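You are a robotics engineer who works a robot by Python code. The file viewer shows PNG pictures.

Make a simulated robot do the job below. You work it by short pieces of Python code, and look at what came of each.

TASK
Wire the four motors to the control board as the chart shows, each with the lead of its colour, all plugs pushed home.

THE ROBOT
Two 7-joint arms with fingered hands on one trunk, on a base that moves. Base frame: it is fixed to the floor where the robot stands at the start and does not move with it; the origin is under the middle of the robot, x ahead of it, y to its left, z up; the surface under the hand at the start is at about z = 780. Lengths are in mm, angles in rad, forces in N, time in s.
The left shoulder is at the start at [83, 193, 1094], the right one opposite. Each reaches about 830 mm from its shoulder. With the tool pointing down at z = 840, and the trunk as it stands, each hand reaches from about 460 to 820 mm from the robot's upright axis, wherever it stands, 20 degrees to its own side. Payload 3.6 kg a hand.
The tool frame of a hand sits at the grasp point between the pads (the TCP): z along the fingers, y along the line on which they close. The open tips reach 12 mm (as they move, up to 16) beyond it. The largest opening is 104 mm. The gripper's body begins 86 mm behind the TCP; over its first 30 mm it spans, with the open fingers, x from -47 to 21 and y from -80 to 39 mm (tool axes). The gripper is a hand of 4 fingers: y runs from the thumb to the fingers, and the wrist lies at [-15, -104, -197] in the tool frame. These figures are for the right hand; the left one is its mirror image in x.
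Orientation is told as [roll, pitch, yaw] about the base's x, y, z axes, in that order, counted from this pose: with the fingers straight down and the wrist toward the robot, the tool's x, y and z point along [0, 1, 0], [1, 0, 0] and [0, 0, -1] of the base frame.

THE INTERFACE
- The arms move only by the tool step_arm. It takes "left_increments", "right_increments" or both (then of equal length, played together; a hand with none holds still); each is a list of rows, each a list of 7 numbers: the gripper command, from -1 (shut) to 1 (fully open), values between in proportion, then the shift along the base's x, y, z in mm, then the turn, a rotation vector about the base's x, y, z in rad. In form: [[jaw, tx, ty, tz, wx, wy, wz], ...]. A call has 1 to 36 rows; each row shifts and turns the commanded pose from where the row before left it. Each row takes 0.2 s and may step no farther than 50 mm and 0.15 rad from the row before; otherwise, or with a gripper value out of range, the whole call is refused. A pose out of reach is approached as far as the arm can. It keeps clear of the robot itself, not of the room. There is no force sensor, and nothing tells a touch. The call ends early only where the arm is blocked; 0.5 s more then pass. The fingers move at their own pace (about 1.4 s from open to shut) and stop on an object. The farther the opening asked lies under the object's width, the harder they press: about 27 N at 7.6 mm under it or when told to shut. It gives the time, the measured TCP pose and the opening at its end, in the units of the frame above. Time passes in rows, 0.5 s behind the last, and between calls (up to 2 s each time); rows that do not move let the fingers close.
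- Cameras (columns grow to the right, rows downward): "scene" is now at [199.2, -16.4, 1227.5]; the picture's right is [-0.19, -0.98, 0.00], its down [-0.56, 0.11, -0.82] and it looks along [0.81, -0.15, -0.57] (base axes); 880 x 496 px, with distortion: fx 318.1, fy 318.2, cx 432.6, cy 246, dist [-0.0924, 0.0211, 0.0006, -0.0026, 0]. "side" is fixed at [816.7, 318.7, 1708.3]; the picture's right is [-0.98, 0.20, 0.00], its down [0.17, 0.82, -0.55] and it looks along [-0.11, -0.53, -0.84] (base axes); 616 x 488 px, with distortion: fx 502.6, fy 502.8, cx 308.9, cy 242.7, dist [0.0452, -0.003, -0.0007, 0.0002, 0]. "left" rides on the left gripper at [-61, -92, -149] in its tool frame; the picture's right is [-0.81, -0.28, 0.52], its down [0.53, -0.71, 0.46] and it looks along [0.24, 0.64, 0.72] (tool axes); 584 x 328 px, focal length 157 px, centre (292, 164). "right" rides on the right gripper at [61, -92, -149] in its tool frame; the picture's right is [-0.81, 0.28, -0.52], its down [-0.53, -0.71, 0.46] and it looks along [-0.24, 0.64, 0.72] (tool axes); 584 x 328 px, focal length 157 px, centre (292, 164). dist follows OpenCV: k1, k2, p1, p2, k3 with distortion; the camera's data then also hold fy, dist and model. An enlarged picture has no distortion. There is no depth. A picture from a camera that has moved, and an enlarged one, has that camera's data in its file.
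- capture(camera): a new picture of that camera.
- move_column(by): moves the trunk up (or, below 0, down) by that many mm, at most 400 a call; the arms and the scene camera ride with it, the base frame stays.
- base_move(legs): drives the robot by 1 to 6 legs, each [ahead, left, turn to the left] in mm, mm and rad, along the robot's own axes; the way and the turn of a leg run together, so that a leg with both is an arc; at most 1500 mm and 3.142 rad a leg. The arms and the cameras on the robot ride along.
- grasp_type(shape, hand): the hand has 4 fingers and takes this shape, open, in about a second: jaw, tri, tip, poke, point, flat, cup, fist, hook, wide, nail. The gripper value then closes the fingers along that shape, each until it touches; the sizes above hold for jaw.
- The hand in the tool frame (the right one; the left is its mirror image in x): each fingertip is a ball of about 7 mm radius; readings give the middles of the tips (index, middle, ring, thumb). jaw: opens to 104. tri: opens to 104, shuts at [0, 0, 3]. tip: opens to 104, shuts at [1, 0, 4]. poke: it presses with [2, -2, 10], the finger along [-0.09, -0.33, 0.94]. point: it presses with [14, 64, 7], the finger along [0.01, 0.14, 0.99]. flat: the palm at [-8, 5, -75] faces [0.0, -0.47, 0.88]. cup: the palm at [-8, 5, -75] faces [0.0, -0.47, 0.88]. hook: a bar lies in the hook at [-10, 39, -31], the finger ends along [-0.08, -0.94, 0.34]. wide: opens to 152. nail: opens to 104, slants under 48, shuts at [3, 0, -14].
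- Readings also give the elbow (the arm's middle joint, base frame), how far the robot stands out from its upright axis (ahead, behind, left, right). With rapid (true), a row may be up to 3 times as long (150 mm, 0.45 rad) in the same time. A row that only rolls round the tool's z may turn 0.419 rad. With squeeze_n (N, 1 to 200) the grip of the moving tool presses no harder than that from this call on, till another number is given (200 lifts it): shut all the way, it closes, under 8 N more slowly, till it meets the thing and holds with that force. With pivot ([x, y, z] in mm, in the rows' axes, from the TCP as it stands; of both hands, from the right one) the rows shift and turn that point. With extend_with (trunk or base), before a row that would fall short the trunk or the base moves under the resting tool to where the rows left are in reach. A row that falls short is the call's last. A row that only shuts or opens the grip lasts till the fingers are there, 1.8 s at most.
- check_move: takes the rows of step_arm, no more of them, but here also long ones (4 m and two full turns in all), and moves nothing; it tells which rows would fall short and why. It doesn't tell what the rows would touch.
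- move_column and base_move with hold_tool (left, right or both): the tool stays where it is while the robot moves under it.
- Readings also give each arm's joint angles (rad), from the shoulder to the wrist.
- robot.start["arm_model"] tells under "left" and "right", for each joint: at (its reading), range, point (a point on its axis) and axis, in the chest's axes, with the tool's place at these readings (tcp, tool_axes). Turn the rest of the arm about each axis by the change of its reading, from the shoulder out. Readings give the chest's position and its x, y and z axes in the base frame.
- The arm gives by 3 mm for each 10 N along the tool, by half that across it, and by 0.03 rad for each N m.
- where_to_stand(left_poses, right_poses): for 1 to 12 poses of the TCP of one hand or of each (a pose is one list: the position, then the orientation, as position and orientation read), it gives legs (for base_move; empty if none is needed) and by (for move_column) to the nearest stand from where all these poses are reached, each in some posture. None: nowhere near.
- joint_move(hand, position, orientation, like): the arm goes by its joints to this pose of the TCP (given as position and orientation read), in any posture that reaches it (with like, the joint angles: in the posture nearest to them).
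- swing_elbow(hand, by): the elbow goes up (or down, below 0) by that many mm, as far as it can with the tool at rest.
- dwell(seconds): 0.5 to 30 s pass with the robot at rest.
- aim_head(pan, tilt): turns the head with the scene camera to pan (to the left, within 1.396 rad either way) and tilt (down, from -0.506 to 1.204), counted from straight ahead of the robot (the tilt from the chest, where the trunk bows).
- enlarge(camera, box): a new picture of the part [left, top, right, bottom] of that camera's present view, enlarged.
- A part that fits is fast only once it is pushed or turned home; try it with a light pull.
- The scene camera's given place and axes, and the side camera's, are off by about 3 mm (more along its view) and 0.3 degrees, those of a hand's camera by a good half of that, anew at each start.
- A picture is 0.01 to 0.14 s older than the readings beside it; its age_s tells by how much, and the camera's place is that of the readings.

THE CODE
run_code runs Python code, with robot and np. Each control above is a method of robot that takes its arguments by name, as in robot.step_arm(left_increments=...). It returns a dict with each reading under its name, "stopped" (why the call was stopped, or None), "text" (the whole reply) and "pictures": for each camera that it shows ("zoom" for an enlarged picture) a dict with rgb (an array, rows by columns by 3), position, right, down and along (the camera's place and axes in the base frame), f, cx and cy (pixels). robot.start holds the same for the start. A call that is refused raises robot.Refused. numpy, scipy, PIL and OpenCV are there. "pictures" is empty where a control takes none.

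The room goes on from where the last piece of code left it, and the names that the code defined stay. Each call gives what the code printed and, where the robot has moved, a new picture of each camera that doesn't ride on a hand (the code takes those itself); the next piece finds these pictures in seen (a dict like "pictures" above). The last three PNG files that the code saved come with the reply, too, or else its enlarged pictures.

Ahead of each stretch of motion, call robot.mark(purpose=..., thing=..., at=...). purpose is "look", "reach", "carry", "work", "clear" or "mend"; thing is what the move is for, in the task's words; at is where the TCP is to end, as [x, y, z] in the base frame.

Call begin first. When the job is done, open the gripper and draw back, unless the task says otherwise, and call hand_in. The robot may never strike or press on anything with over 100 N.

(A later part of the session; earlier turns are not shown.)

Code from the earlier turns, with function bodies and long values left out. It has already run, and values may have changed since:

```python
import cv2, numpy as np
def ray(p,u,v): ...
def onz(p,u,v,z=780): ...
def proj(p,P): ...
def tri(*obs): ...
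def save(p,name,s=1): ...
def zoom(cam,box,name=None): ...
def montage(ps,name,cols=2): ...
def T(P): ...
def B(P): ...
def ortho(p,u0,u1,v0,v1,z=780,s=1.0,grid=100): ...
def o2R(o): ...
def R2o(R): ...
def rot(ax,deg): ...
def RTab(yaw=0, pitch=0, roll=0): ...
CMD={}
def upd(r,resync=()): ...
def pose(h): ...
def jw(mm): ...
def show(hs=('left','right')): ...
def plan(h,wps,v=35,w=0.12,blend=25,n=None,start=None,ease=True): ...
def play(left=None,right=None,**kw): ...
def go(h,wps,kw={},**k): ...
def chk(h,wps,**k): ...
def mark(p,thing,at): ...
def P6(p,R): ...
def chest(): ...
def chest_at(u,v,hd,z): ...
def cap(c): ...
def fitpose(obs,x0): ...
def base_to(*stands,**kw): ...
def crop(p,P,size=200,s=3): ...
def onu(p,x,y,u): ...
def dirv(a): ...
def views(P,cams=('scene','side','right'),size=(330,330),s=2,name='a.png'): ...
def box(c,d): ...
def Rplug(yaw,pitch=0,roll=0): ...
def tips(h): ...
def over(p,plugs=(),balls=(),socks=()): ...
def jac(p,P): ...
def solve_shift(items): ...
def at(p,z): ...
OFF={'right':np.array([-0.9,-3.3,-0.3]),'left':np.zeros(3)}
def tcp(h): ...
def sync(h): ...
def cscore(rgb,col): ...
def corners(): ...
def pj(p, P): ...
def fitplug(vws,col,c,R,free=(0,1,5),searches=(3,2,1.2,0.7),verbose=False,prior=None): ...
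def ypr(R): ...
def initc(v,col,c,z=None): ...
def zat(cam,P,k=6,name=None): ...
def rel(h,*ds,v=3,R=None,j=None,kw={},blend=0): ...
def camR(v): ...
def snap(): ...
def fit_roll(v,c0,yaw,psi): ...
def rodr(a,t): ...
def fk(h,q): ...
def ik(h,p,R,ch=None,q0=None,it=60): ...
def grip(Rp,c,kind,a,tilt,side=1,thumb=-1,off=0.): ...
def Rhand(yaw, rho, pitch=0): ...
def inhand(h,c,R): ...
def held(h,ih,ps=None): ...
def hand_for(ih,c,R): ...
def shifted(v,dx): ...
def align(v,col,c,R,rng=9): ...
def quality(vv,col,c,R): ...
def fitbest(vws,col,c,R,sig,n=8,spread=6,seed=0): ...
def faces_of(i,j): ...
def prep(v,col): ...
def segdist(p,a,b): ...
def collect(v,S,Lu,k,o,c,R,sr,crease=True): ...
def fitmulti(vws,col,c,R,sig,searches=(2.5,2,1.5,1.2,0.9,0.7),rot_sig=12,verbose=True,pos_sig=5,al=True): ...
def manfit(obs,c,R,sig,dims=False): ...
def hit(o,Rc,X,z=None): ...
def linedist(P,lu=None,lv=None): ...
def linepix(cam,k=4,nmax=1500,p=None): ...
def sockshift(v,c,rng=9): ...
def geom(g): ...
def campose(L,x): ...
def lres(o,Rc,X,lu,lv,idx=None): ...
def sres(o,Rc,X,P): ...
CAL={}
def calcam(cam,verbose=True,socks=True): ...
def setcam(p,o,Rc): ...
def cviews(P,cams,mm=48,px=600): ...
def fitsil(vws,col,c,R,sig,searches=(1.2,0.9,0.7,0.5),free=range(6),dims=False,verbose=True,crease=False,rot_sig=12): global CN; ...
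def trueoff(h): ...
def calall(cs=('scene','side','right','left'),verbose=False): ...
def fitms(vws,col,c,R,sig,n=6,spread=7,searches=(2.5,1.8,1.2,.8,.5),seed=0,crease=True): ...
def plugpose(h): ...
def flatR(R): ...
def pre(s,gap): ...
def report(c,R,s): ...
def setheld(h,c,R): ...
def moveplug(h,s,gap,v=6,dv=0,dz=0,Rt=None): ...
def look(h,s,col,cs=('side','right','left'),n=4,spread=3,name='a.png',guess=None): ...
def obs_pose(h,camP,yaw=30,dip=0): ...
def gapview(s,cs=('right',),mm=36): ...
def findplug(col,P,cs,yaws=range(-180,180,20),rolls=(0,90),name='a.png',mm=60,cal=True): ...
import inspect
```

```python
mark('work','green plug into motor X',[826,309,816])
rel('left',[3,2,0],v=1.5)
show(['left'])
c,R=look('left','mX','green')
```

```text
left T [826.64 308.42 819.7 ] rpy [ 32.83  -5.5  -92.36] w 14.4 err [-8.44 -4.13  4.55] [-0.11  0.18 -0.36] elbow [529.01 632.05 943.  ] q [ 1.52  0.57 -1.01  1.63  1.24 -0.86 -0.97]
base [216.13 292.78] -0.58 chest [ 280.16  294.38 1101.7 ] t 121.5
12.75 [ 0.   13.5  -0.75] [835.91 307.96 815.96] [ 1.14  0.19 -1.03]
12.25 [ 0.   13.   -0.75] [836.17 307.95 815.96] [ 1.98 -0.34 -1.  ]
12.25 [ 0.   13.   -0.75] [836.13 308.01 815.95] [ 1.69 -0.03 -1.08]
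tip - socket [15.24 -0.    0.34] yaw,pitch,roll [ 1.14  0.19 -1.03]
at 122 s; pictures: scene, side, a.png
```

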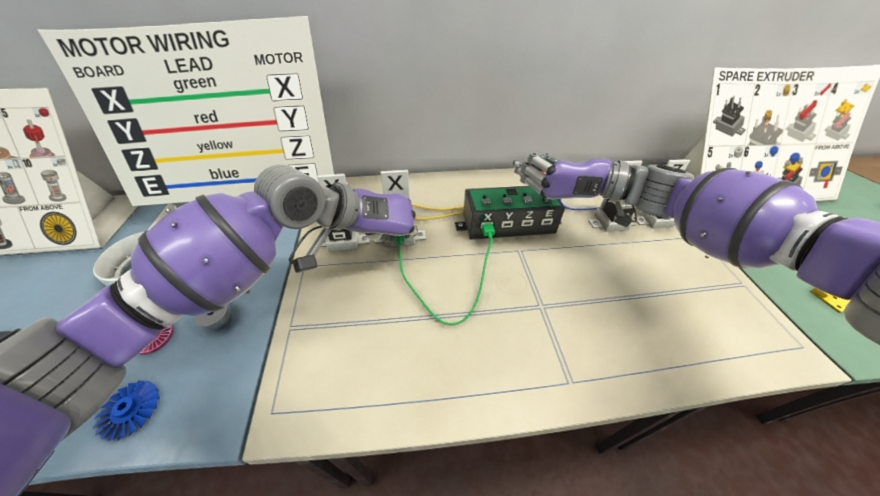

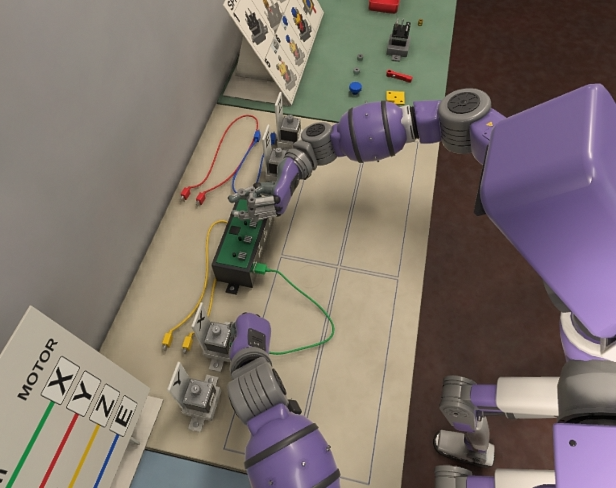

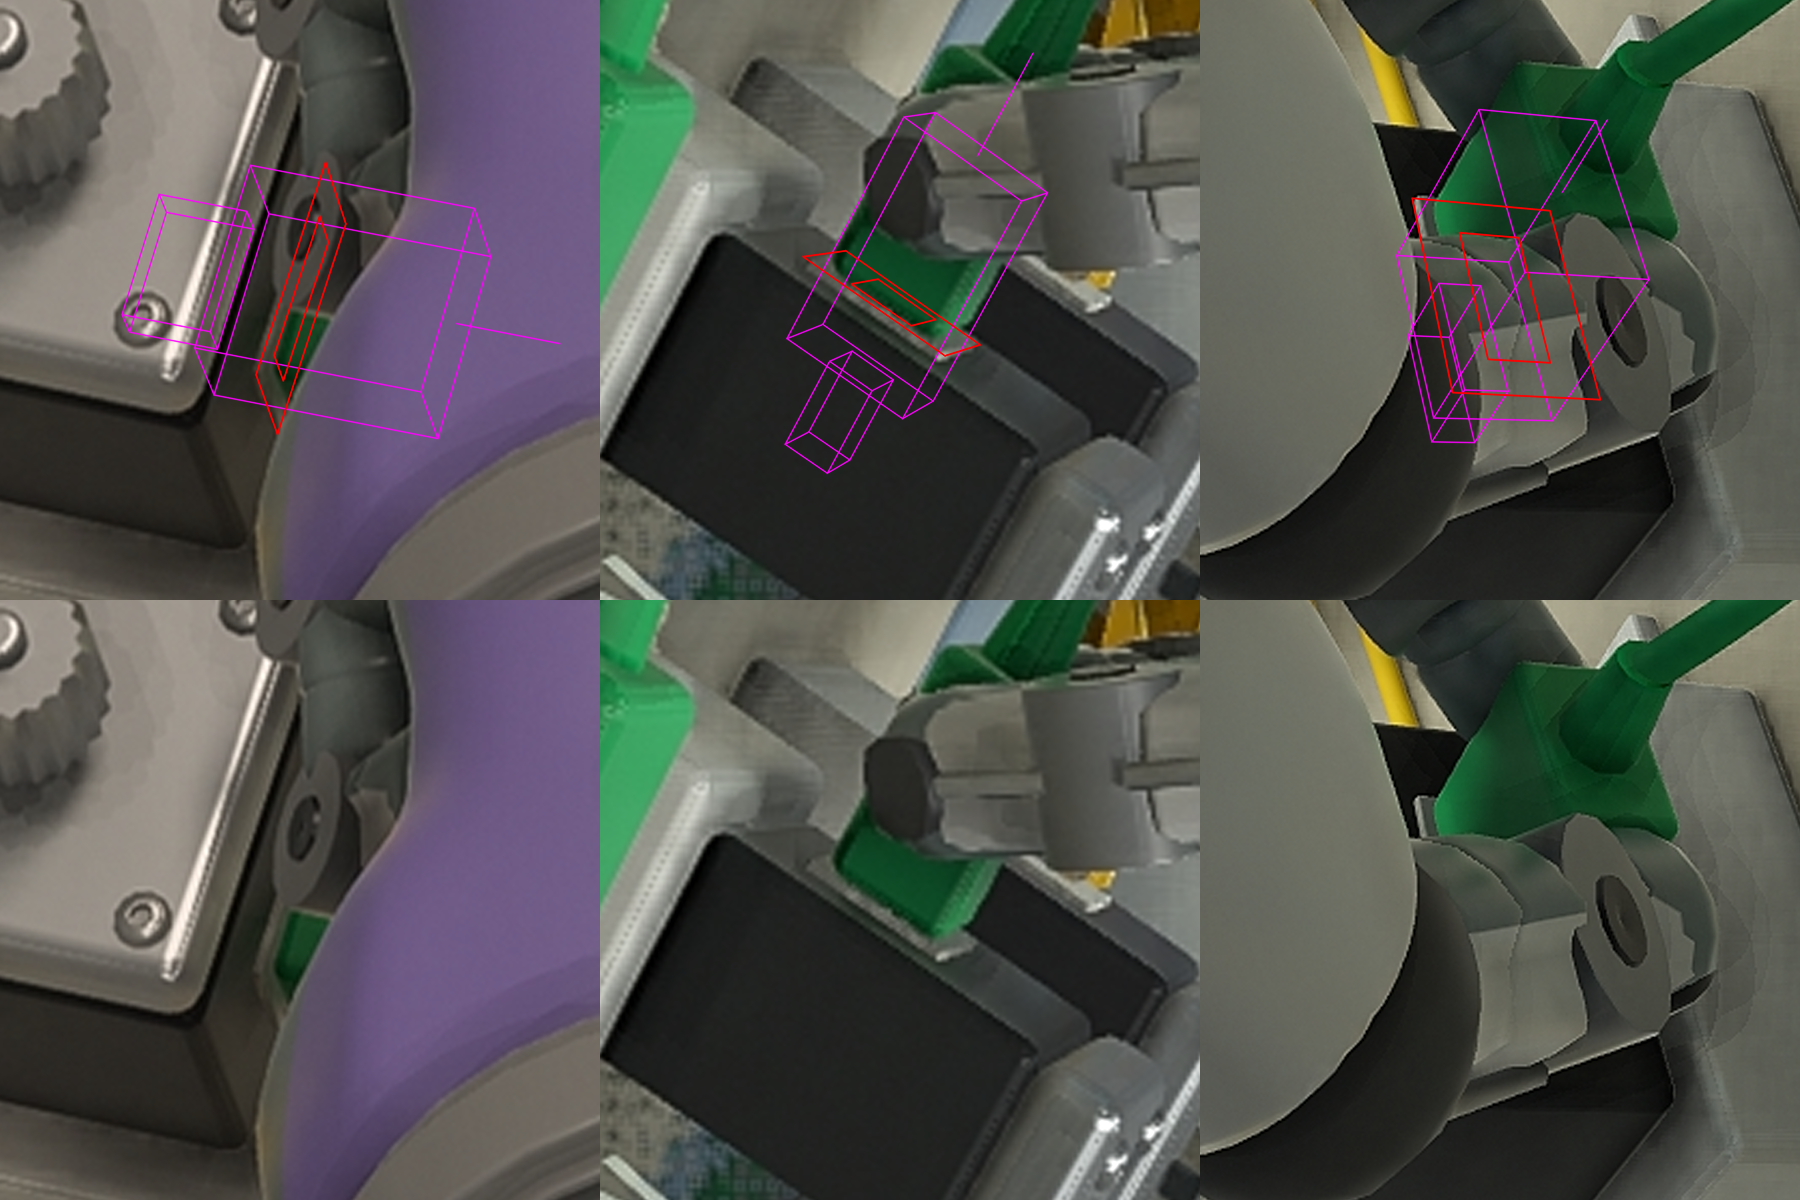

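```python
c,R=look('left','mX','green',guess=(pre('mX',-8.3),np.eye(3)),spread=1)
print(tcp('left'),T(CMD['left'][0]),OFF)
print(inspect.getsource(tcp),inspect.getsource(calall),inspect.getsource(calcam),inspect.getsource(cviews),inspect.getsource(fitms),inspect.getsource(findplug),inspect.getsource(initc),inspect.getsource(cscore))
```

```text
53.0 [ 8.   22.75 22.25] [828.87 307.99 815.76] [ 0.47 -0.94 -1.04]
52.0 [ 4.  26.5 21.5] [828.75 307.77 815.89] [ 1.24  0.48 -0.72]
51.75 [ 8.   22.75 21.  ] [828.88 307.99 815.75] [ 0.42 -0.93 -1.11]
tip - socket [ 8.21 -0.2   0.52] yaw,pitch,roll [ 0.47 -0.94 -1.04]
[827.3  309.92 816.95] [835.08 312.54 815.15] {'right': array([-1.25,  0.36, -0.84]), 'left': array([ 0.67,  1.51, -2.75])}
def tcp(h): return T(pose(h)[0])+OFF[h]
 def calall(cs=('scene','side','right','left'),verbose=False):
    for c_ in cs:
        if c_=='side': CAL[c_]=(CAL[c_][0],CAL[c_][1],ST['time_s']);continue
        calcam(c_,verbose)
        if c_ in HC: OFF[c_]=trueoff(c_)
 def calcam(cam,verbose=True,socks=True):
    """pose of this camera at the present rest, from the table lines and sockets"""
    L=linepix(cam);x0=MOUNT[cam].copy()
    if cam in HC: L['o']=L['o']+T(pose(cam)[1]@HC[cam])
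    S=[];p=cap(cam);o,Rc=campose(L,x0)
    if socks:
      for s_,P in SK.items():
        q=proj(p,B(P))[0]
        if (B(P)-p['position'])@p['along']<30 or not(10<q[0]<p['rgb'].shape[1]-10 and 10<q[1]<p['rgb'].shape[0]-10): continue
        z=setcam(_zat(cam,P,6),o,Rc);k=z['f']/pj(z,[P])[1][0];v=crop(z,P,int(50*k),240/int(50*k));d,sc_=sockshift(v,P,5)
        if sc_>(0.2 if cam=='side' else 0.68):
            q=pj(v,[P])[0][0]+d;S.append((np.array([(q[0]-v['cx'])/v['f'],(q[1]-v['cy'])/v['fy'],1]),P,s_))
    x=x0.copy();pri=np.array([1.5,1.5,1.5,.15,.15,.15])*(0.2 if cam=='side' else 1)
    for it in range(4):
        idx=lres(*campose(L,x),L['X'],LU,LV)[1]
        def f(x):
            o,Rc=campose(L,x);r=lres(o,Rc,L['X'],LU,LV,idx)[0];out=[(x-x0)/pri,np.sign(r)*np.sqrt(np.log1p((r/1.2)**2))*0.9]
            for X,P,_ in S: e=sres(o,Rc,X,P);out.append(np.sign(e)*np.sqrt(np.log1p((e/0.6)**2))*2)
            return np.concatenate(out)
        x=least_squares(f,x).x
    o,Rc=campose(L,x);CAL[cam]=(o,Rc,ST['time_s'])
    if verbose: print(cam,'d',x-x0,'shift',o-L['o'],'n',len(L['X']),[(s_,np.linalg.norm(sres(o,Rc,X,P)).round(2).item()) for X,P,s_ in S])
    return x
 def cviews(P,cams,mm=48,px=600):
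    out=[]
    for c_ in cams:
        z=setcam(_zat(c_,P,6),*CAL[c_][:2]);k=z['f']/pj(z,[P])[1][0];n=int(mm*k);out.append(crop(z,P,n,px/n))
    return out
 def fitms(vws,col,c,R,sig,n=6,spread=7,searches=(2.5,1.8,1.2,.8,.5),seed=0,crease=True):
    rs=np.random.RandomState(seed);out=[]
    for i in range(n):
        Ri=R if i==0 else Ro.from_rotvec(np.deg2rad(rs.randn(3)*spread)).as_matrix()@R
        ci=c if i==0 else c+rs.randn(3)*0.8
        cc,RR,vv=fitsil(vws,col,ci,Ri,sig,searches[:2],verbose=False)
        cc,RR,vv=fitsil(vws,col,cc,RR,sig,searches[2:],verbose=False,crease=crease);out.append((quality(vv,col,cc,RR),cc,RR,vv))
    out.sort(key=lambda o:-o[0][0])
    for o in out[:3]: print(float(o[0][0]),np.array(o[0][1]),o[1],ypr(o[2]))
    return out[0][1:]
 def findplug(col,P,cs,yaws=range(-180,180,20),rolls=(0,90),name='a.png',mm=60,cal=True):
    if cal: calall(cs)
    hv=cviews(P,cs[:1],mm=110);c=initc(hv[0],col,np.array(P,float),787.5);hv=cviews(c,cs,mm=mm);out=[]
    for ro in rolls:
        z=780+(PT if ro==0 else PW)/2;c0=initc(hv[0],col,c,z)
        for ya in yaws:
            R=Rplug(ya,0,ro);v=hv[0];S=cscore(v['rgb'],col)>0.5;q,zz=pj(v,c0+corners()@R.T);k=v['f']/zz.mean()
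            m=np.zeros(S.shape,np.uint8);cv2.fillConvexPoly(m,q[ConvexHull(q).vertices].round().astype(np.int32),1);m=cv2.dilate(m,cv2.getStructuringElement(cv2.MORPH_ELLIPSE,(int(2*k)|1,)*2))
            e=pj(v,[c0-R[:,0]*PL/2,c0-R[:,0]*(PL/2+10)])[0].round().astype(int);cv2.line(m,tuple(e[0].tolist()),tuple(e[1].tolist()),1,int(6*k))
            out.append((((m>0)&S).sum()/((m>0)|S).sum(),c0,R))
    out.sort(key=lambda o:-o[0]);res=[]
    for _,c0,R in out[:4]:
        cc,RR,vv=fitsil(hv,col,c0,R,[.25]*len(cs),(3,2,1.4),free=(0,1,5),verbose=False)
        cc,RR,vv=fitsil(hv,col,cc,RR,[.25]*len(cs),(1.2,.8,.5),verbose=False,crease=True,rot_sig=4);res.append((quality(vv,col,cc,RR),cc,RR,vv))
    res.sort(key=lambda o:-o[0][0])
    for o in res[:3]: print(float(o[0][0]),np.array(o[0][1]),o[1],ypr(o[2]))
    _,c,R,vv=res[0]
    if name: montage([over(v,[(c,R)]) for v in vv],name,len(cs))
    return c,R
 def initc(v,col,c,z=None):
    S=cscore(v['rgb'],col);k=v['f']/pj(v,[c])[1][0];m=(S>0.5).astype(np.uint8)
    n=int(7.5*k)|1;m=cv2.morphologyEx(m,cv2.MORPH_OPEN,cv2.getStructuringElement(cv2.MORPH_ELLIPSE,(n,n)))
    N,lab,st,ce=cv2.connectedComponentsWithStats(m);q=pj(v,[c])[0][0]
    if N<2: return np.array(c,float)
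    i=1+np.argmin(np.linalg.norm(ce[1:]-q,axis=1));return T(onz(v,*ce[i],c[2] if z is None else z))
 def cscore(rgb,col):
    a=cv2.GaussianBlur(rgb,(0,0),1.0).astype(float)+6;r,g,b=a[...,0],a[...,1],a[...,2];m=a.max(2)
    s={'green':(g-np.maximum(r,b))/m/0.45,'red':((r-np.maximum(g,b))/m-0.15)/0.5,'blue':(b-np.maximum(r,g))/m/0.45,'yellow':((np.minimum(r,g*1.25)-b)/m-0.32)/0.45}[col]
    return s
at 122 s; pictures: a.png
```

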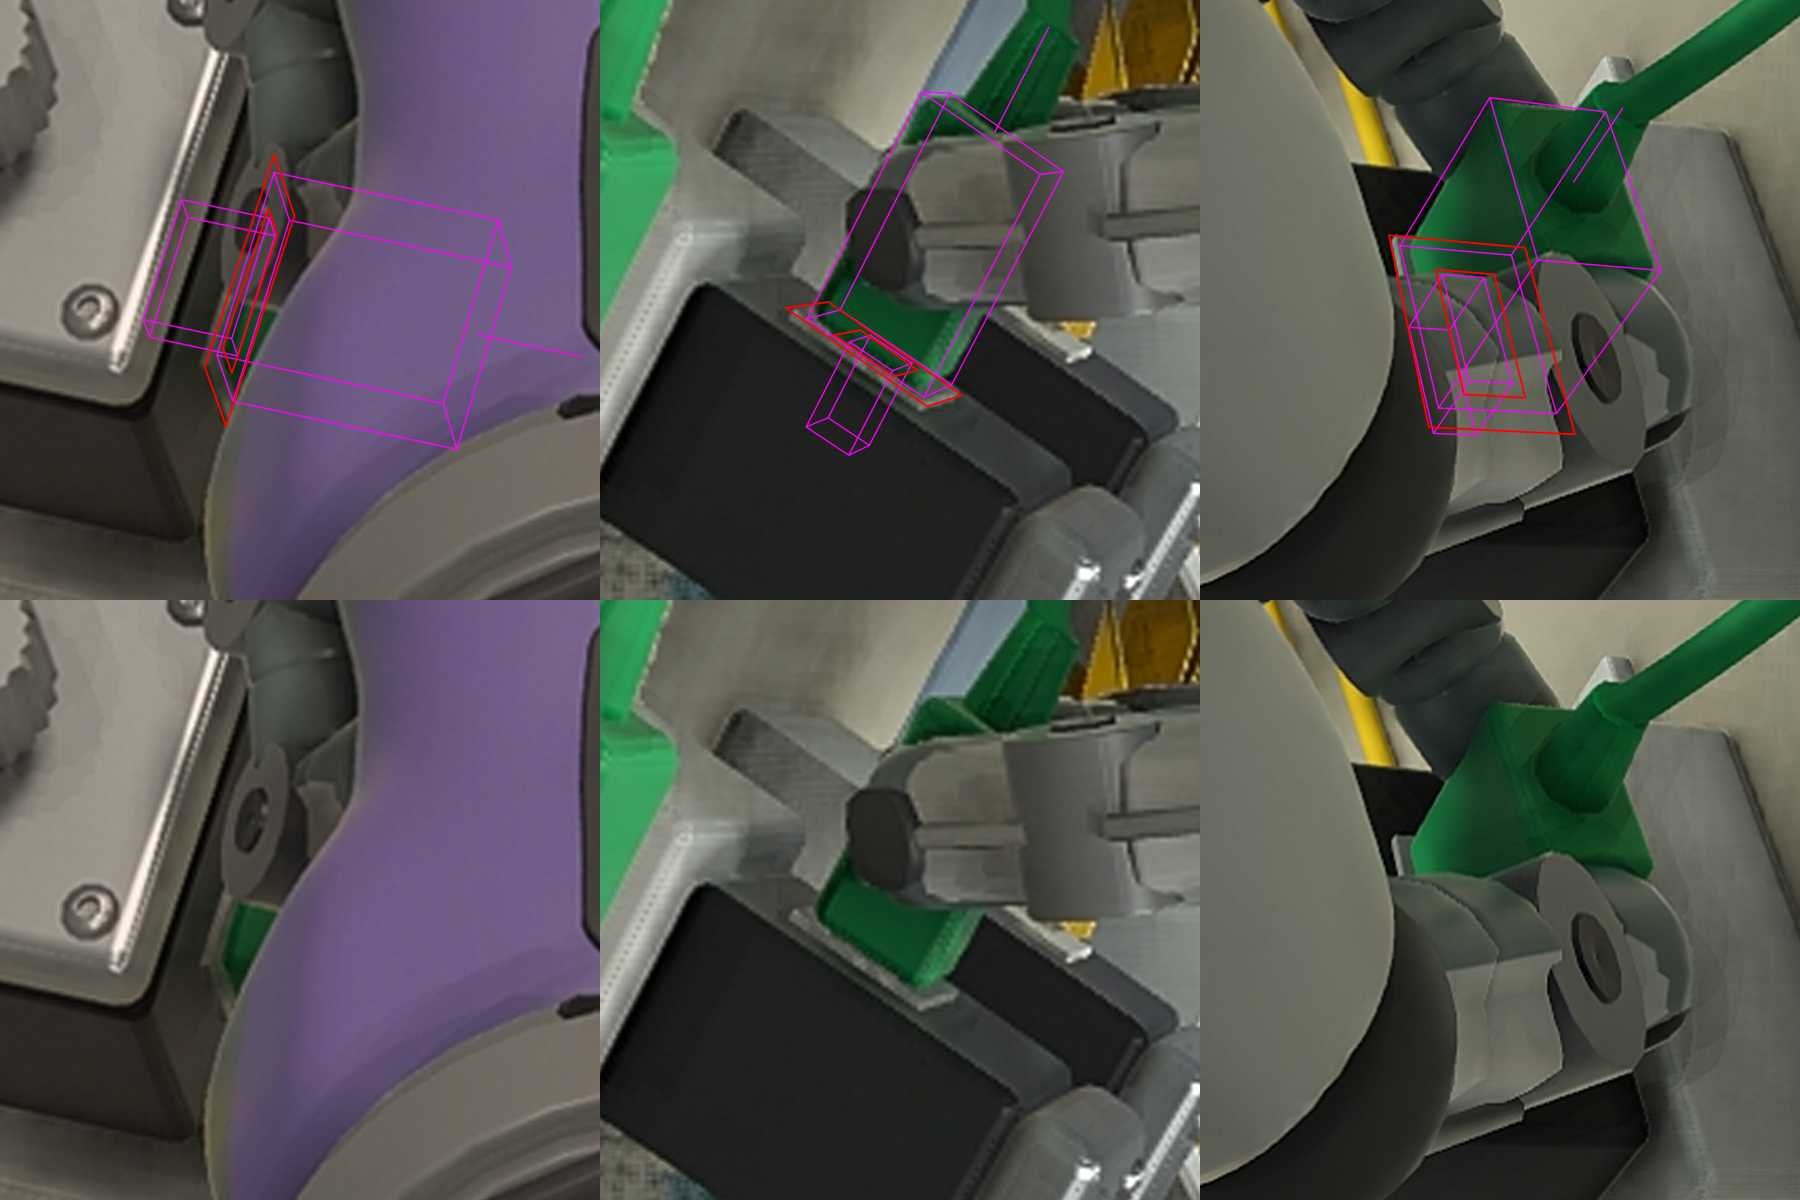

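```python
mark('work','green plug: light pull',[825,309.5,817])
go('left',[([823.5,309.3,816.5],None,None)],v=4)
show(['left'])
c,R=look('left','mX','green',guess=(pre('mX',-8.3),np.eye(3)),spread=1);print(tcp('left'))
```

```text
left T [822.88 308.49 819.5 ] rpy [ 33.17  -5.33 -91.96] w 13.8 err [-0.62 -0.81  3.  ] [ 0.05 -0.17  0.07] elbow [532.5  638.43 940.3 ] q [ 1.51  0.58 -1.01  1.66  1.2  -0.86 -0.94]
base [216.22 292.82] -0.58 chest [ 282.68  294.63 1103.  ] t 123.2
61.75 [13.   26.5  22.25] [828.8  308.34 816.38] [ 0.96 -0.35 -0.42]
61.75 [13.   26.5  22.25] [828.8  308.34 816.38] [ 0.95 -0.35 -0.41]
61.75 [13.   26.5  22.25] [828.8  308.35 816.38] [ 0.97 -0.35 -0.42]
tip - socket [8.13 0.31 0.95] yaw,pitch,roll [ 0.96 -0.35 -0.42]
[823.93 310.09 816.14]
at 123 s; pictures: scene, side, a.png
```

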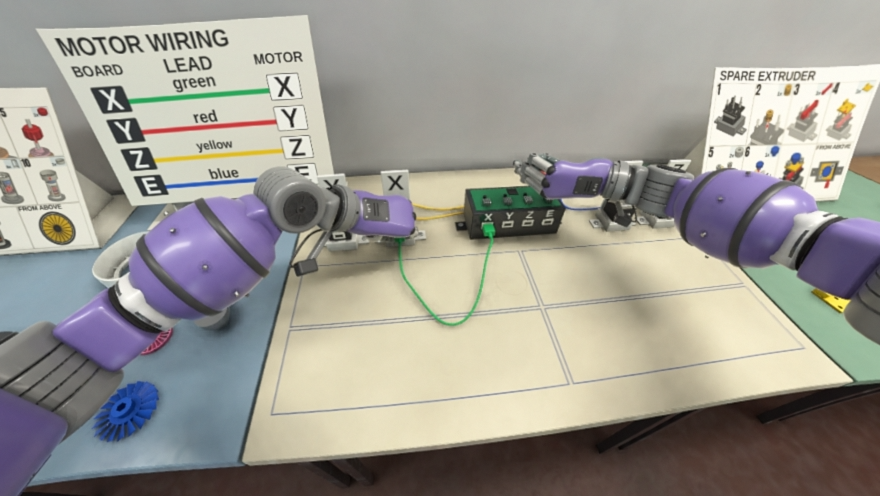

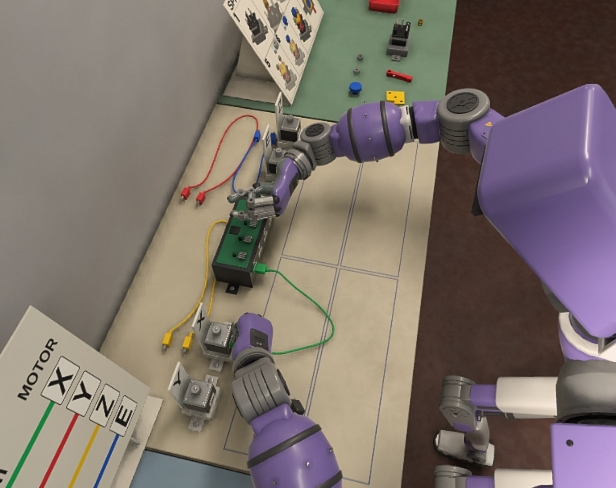

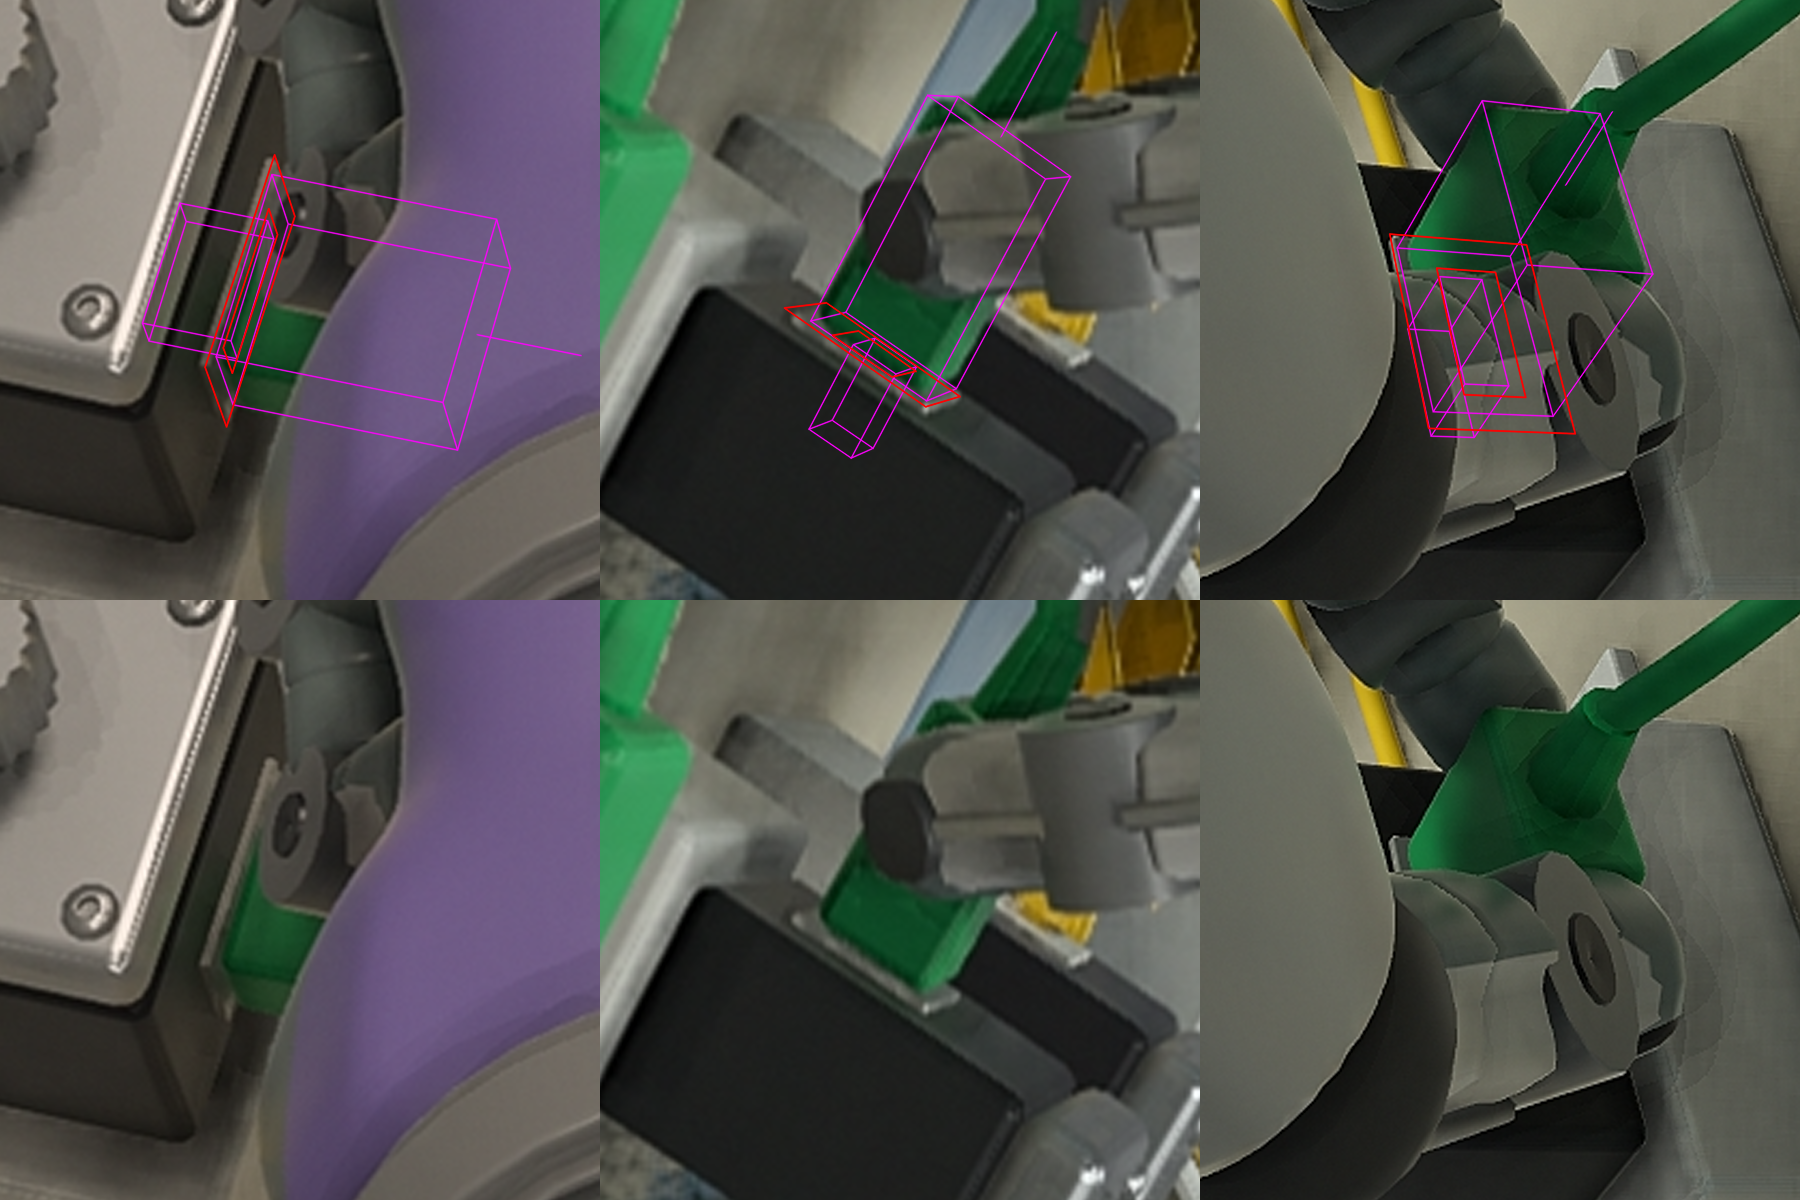

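```python
rel('left',[-4,-0.5,0],v=2)
show(['left'])
c,R=look('left','mX','green',guess=(pre('mX',-8.3),np.eye(3)),spread=1);print(tcp('left'))
```

```text
left T [822.24 309.19 820.3 ] rpy [ 33.29  -5.33 -91.73] w 13.9 err [2.74 0.39 3.8 ] [ 0.05 -0.29  0.31] elbow [527.2  638.03 937.5 ] q [ 1.51  0.58 -1.01  1.67  1.19 -0.86 -0.92]
base [216.22 292.82] -0.58 chest [ 283.67  294.64 1101.4 ] t 124.5
70.25 [25.5  28.25 16.5 ] [828.71 308.69 816.14] [-0.1   0.29  0.62]
70.25 [25.5  28.25 16.5 ] [828.71 308.69 816.14] [-0.1   0.29  0.62]
70.25 [25.5  28.25 16.5 ] [828.71 308.69 816.14] [-0.1   0.29  0.62]
tip - socket [8.05 0.31 0.49] yaw,pitch,roll [-0.1   0.29  0.62]
[823.56 310.47 817.36]
at 125 s; pictures: scene, side, a.png
```

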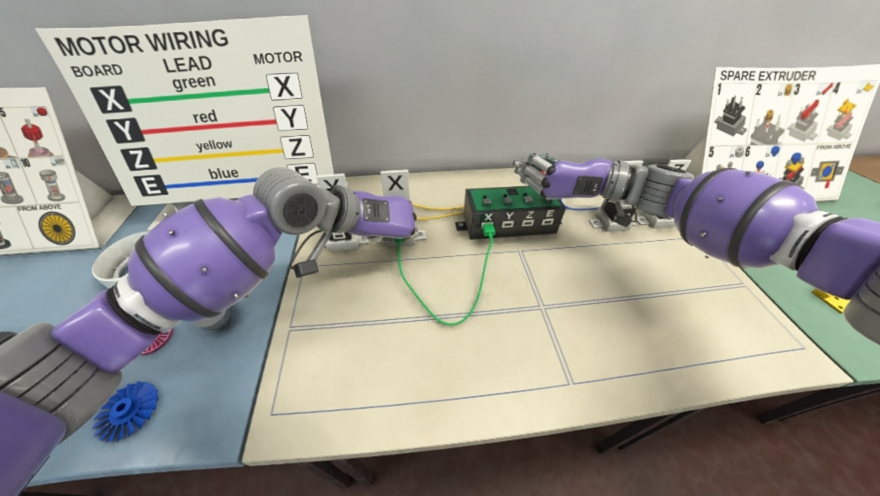

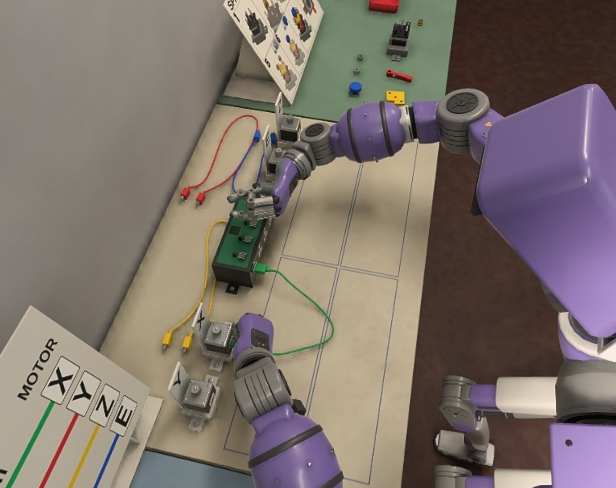

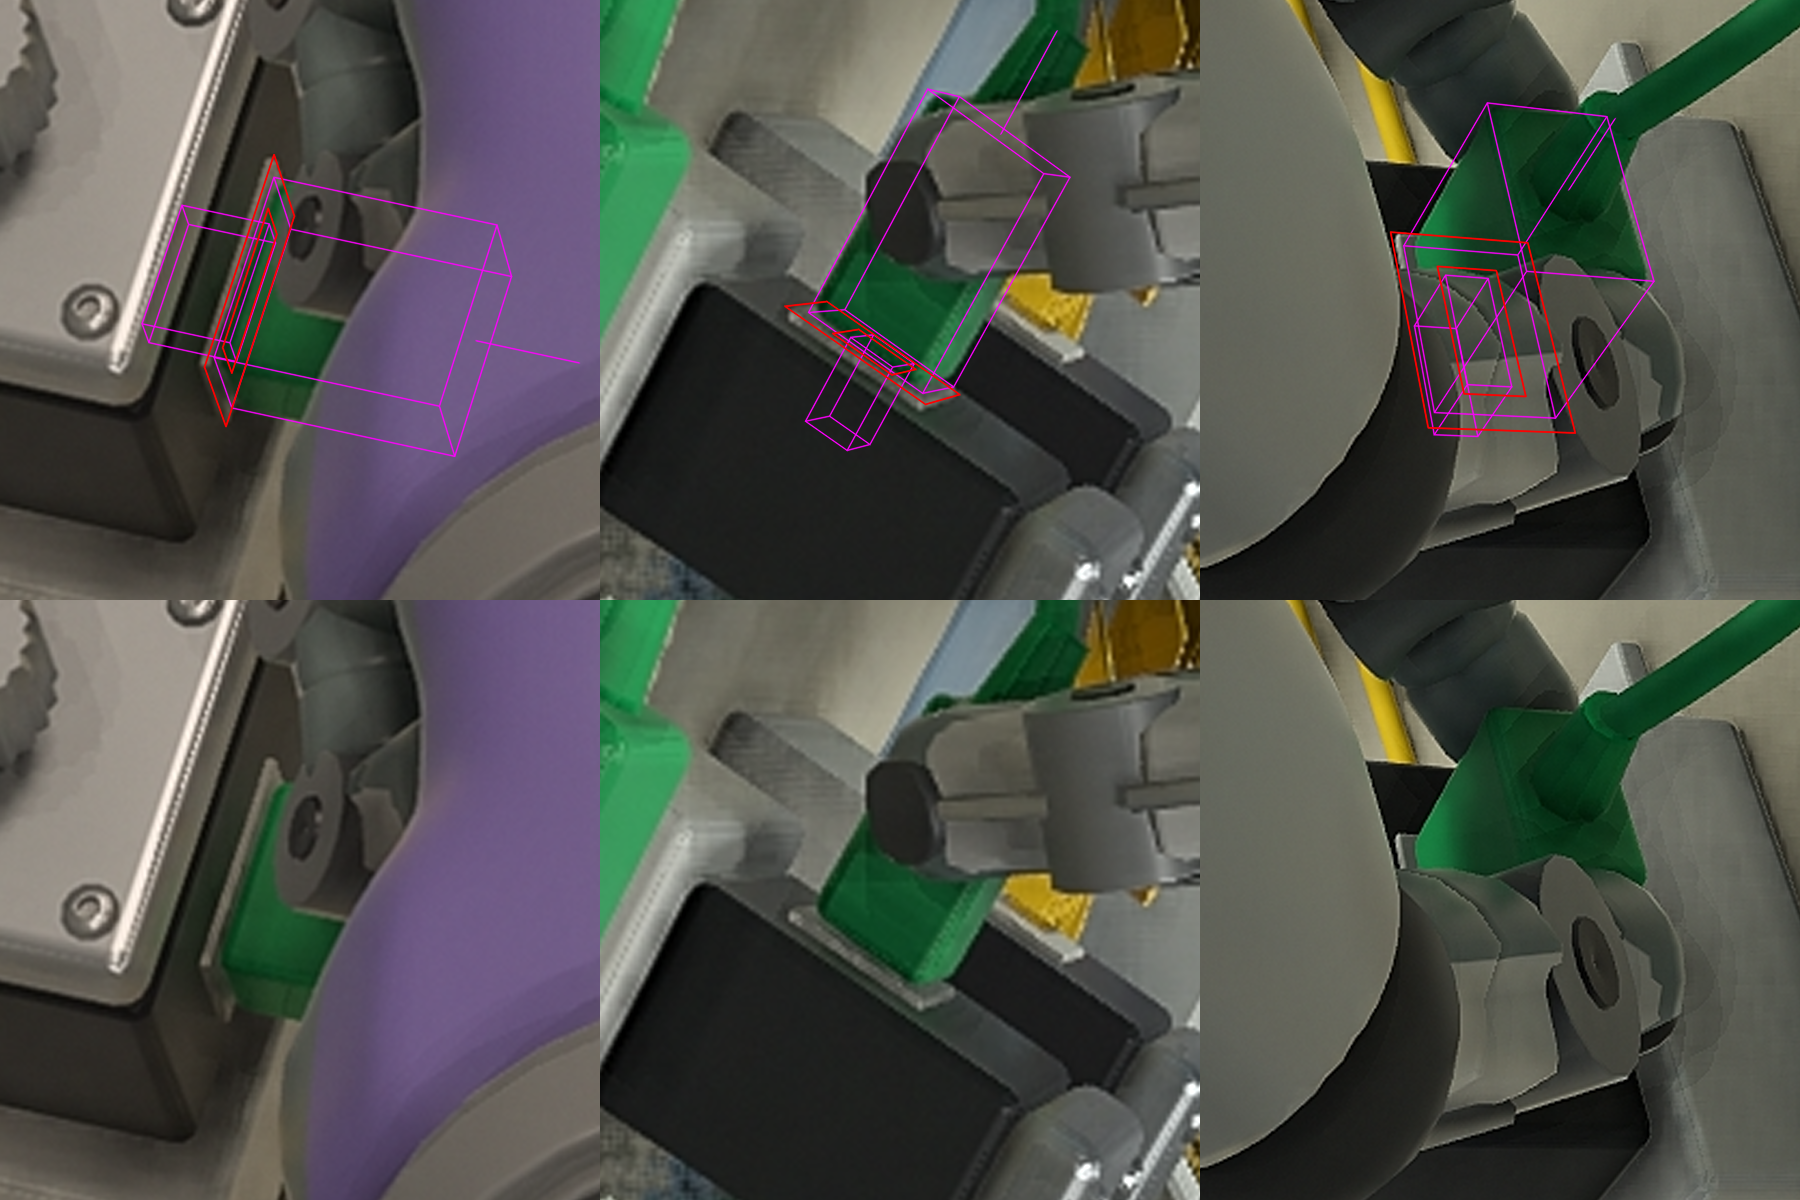

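```python
def fullview(cam,box):
    z=zoom(cam,box);return setcam(z,*CAL[cam][:2])
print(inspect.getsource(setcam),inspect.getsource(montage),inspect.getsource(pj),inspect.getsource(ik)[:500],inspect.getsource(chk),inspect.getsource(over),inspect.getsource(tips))
za=fullview('side',[140,200,300,400]);zb=fullview('side',[165,90,325,240])
print(za['rgb'].shape,zb['rgb'].shape)
save(ortho(za,830,1090,-20,480,z=782,s=2.0,grid=50),'a.png') if False else None
from PIL import Image
Image.fromarray(cv2.resize(za['rgb'],None,fx=2,fy=2,interpolation=cv2.INTER_CUBIC)).save('a.png')
Image.fromarray(cv2.resize(zb['rgb'],None,fx=2,fy=2,interpolation=cv2.INTER_CUBIC)).save('b.png')
```

```text
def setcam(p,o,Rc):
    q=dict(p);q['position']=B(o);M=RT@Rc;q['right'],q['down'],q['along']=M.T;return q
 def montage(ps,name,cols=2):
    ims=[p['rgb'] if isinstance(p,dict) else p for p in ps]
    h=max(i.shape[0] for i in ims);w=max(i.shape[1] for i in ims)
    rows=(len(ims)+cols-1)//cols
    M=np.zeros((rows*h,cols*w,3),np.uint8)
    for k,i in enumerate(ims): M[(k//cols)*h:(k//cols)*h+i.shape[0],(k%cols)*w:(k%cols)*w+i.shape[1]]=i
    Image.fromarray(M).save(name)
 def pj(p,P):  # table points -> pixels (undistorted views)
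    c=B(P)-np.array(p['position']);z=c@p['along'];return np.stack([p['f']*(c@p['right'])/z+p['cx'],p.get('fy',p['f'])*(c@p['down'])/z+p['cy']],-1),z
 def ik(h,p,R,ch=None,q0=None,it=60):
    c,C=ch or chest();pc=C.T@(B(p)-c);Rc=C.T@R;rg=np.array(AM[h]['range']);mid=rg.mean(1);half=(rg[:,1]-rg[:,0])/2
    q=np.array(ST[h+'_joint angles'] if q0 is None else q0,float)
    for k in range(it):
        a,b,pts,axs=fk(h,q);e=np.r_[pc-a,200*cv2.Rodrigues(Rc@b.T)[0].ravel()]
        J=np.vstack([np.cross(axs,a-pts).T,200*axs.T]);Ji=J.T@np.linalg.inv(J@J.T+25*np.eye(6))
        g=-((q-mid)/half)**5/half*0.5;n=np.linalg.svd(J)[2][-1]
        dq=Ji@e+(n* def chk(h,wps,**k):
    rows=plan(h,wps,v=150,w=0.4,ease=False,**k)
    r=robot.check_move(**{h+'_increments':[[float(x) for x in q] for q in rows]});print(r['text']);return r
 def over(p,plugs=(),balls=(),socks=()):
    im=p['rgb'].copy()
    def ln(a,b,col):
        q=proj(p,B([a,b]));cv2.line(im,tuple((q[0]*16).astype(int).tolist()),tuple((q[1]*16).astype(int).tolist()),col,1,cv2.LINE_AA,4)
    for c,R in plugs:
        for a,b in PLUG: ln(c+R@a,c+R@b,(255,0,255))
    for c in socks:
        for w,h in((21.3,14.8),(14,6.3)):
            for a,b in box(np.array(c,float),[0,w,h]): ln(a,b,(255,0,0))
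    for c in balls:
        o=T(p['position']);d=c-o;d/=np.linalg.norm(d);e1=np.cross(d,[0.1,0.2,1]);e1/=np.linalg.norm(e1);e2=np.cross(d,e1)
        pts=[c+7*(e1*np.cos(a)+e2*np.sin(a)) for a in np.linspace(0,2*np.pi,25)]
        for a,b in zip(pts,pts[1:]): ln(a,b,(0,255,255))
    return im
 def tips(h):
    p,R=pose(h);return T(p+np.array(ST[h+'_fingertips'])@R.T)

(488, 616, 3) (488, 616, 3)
at 125 s; pictures: a.png, b.png
```

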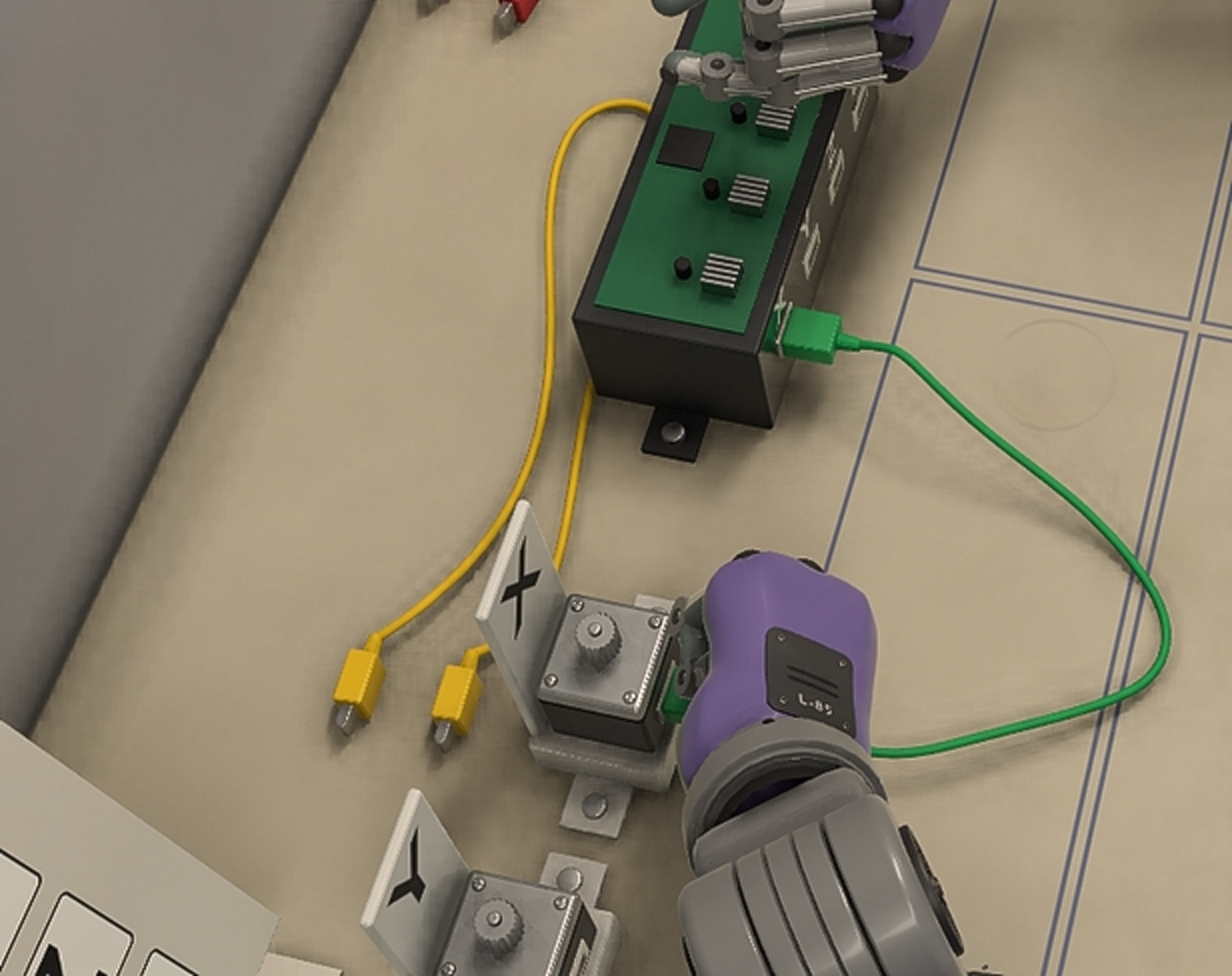

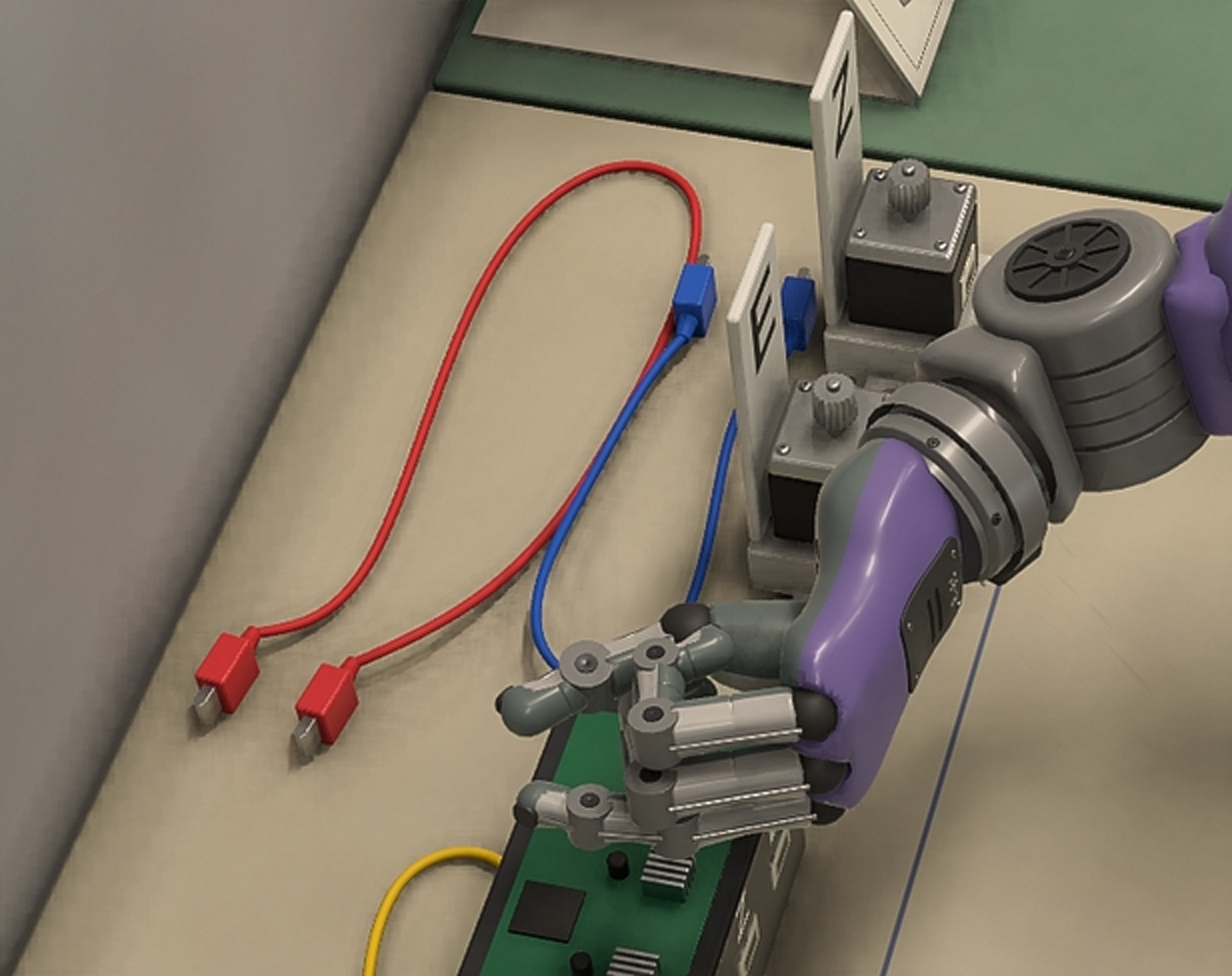

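```python
cy1,Ry1=findplug('yellow',[965,320,789],('side',),yaws=range(60,121,10),rolls=(90,),name='a.png',mm=70)
cy2,Ry2=findplug('yellow',[926,320,789],('side',),yaws=range(60,121,10),rolls=(90,),name='b.png',mm=70)
for nm,(x,y) in dict(Xl=(483,617),Xr=(524,503),Yl=(368,920),Yr=(414,792)).items():
    print(nm,T(onz(za,x/2,y/2,908)))
print('chart corner',T(onz(za,277/2,916/2,790)),T(onz(za,340/2,965/2,785)))
pts=[(378,637),(430,603),(490,540),(530,470),(548,380),(549,250),(558,160),(585,115),(620,103),(650,108)]
P=np.array([T(onz(za,x/2,y/2,782)) for x,y in pts]);print(P.round(0),np.linalg.norm(np.diff(P,axis=0),axis=1).sum())
pts=[(472,655),(490,650),(560,565),(575,470),(590,385)]
P=np.array([T(onz(za,x/2,y/2,782)) for x,y in pts]);print(P.round(0),np.linalg.norm(np.diff(P,axis=0),axis=1).sum())
```

```text
43.75 [43.75] [966.97 322.59 789.22] [92.89 -0.36 89.22]
43.75 [43.75] [966.97 322.59 789.22] [92.89 -0.36 89.22]
43.75 [43.75] [966.97 322.59 789.23] [92.9  -0.37 89.22]
41.75 [41.75] [927.08 320.63 789.01] [92.65 -0.29 89.27]
41.75 [41.75] [927.08 320.63 789.  ] [92.66 -0.3  89.27]
41.75 [41.75] [927.07 320.63 789.01] [92.66 -0.31 89.27]
Xl [888.54 328.98 908.  ]
Xr [889.19 283.76 908.  ]
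Yl [888.9  438.44 908.  ]
Yr [889.6  394.24 908.  ]
chart corner [962.8  416.69 790.  ] [934.6  427.68 785.  ]
[[970. 300. 782.]
 [954. 281. 782.]
 [940. 249. 782.]
 [935. 215. 782.]
 [941. 172. 782.]
 [962. 109. 782.]
 [974.  62. 782.]
 [970.  35. 782.]
 [957.  25. 782.]
 [942.  25. 782.]] 310.27065323450523
[[930. 299. 782.]
 [924. 295. 782.]
 [908. 253. 782.]
 [916. 210. 782.]
 [923. 170. 782.]] 136.18510059193065
at 125 s; pictures: a.png, b.png
```

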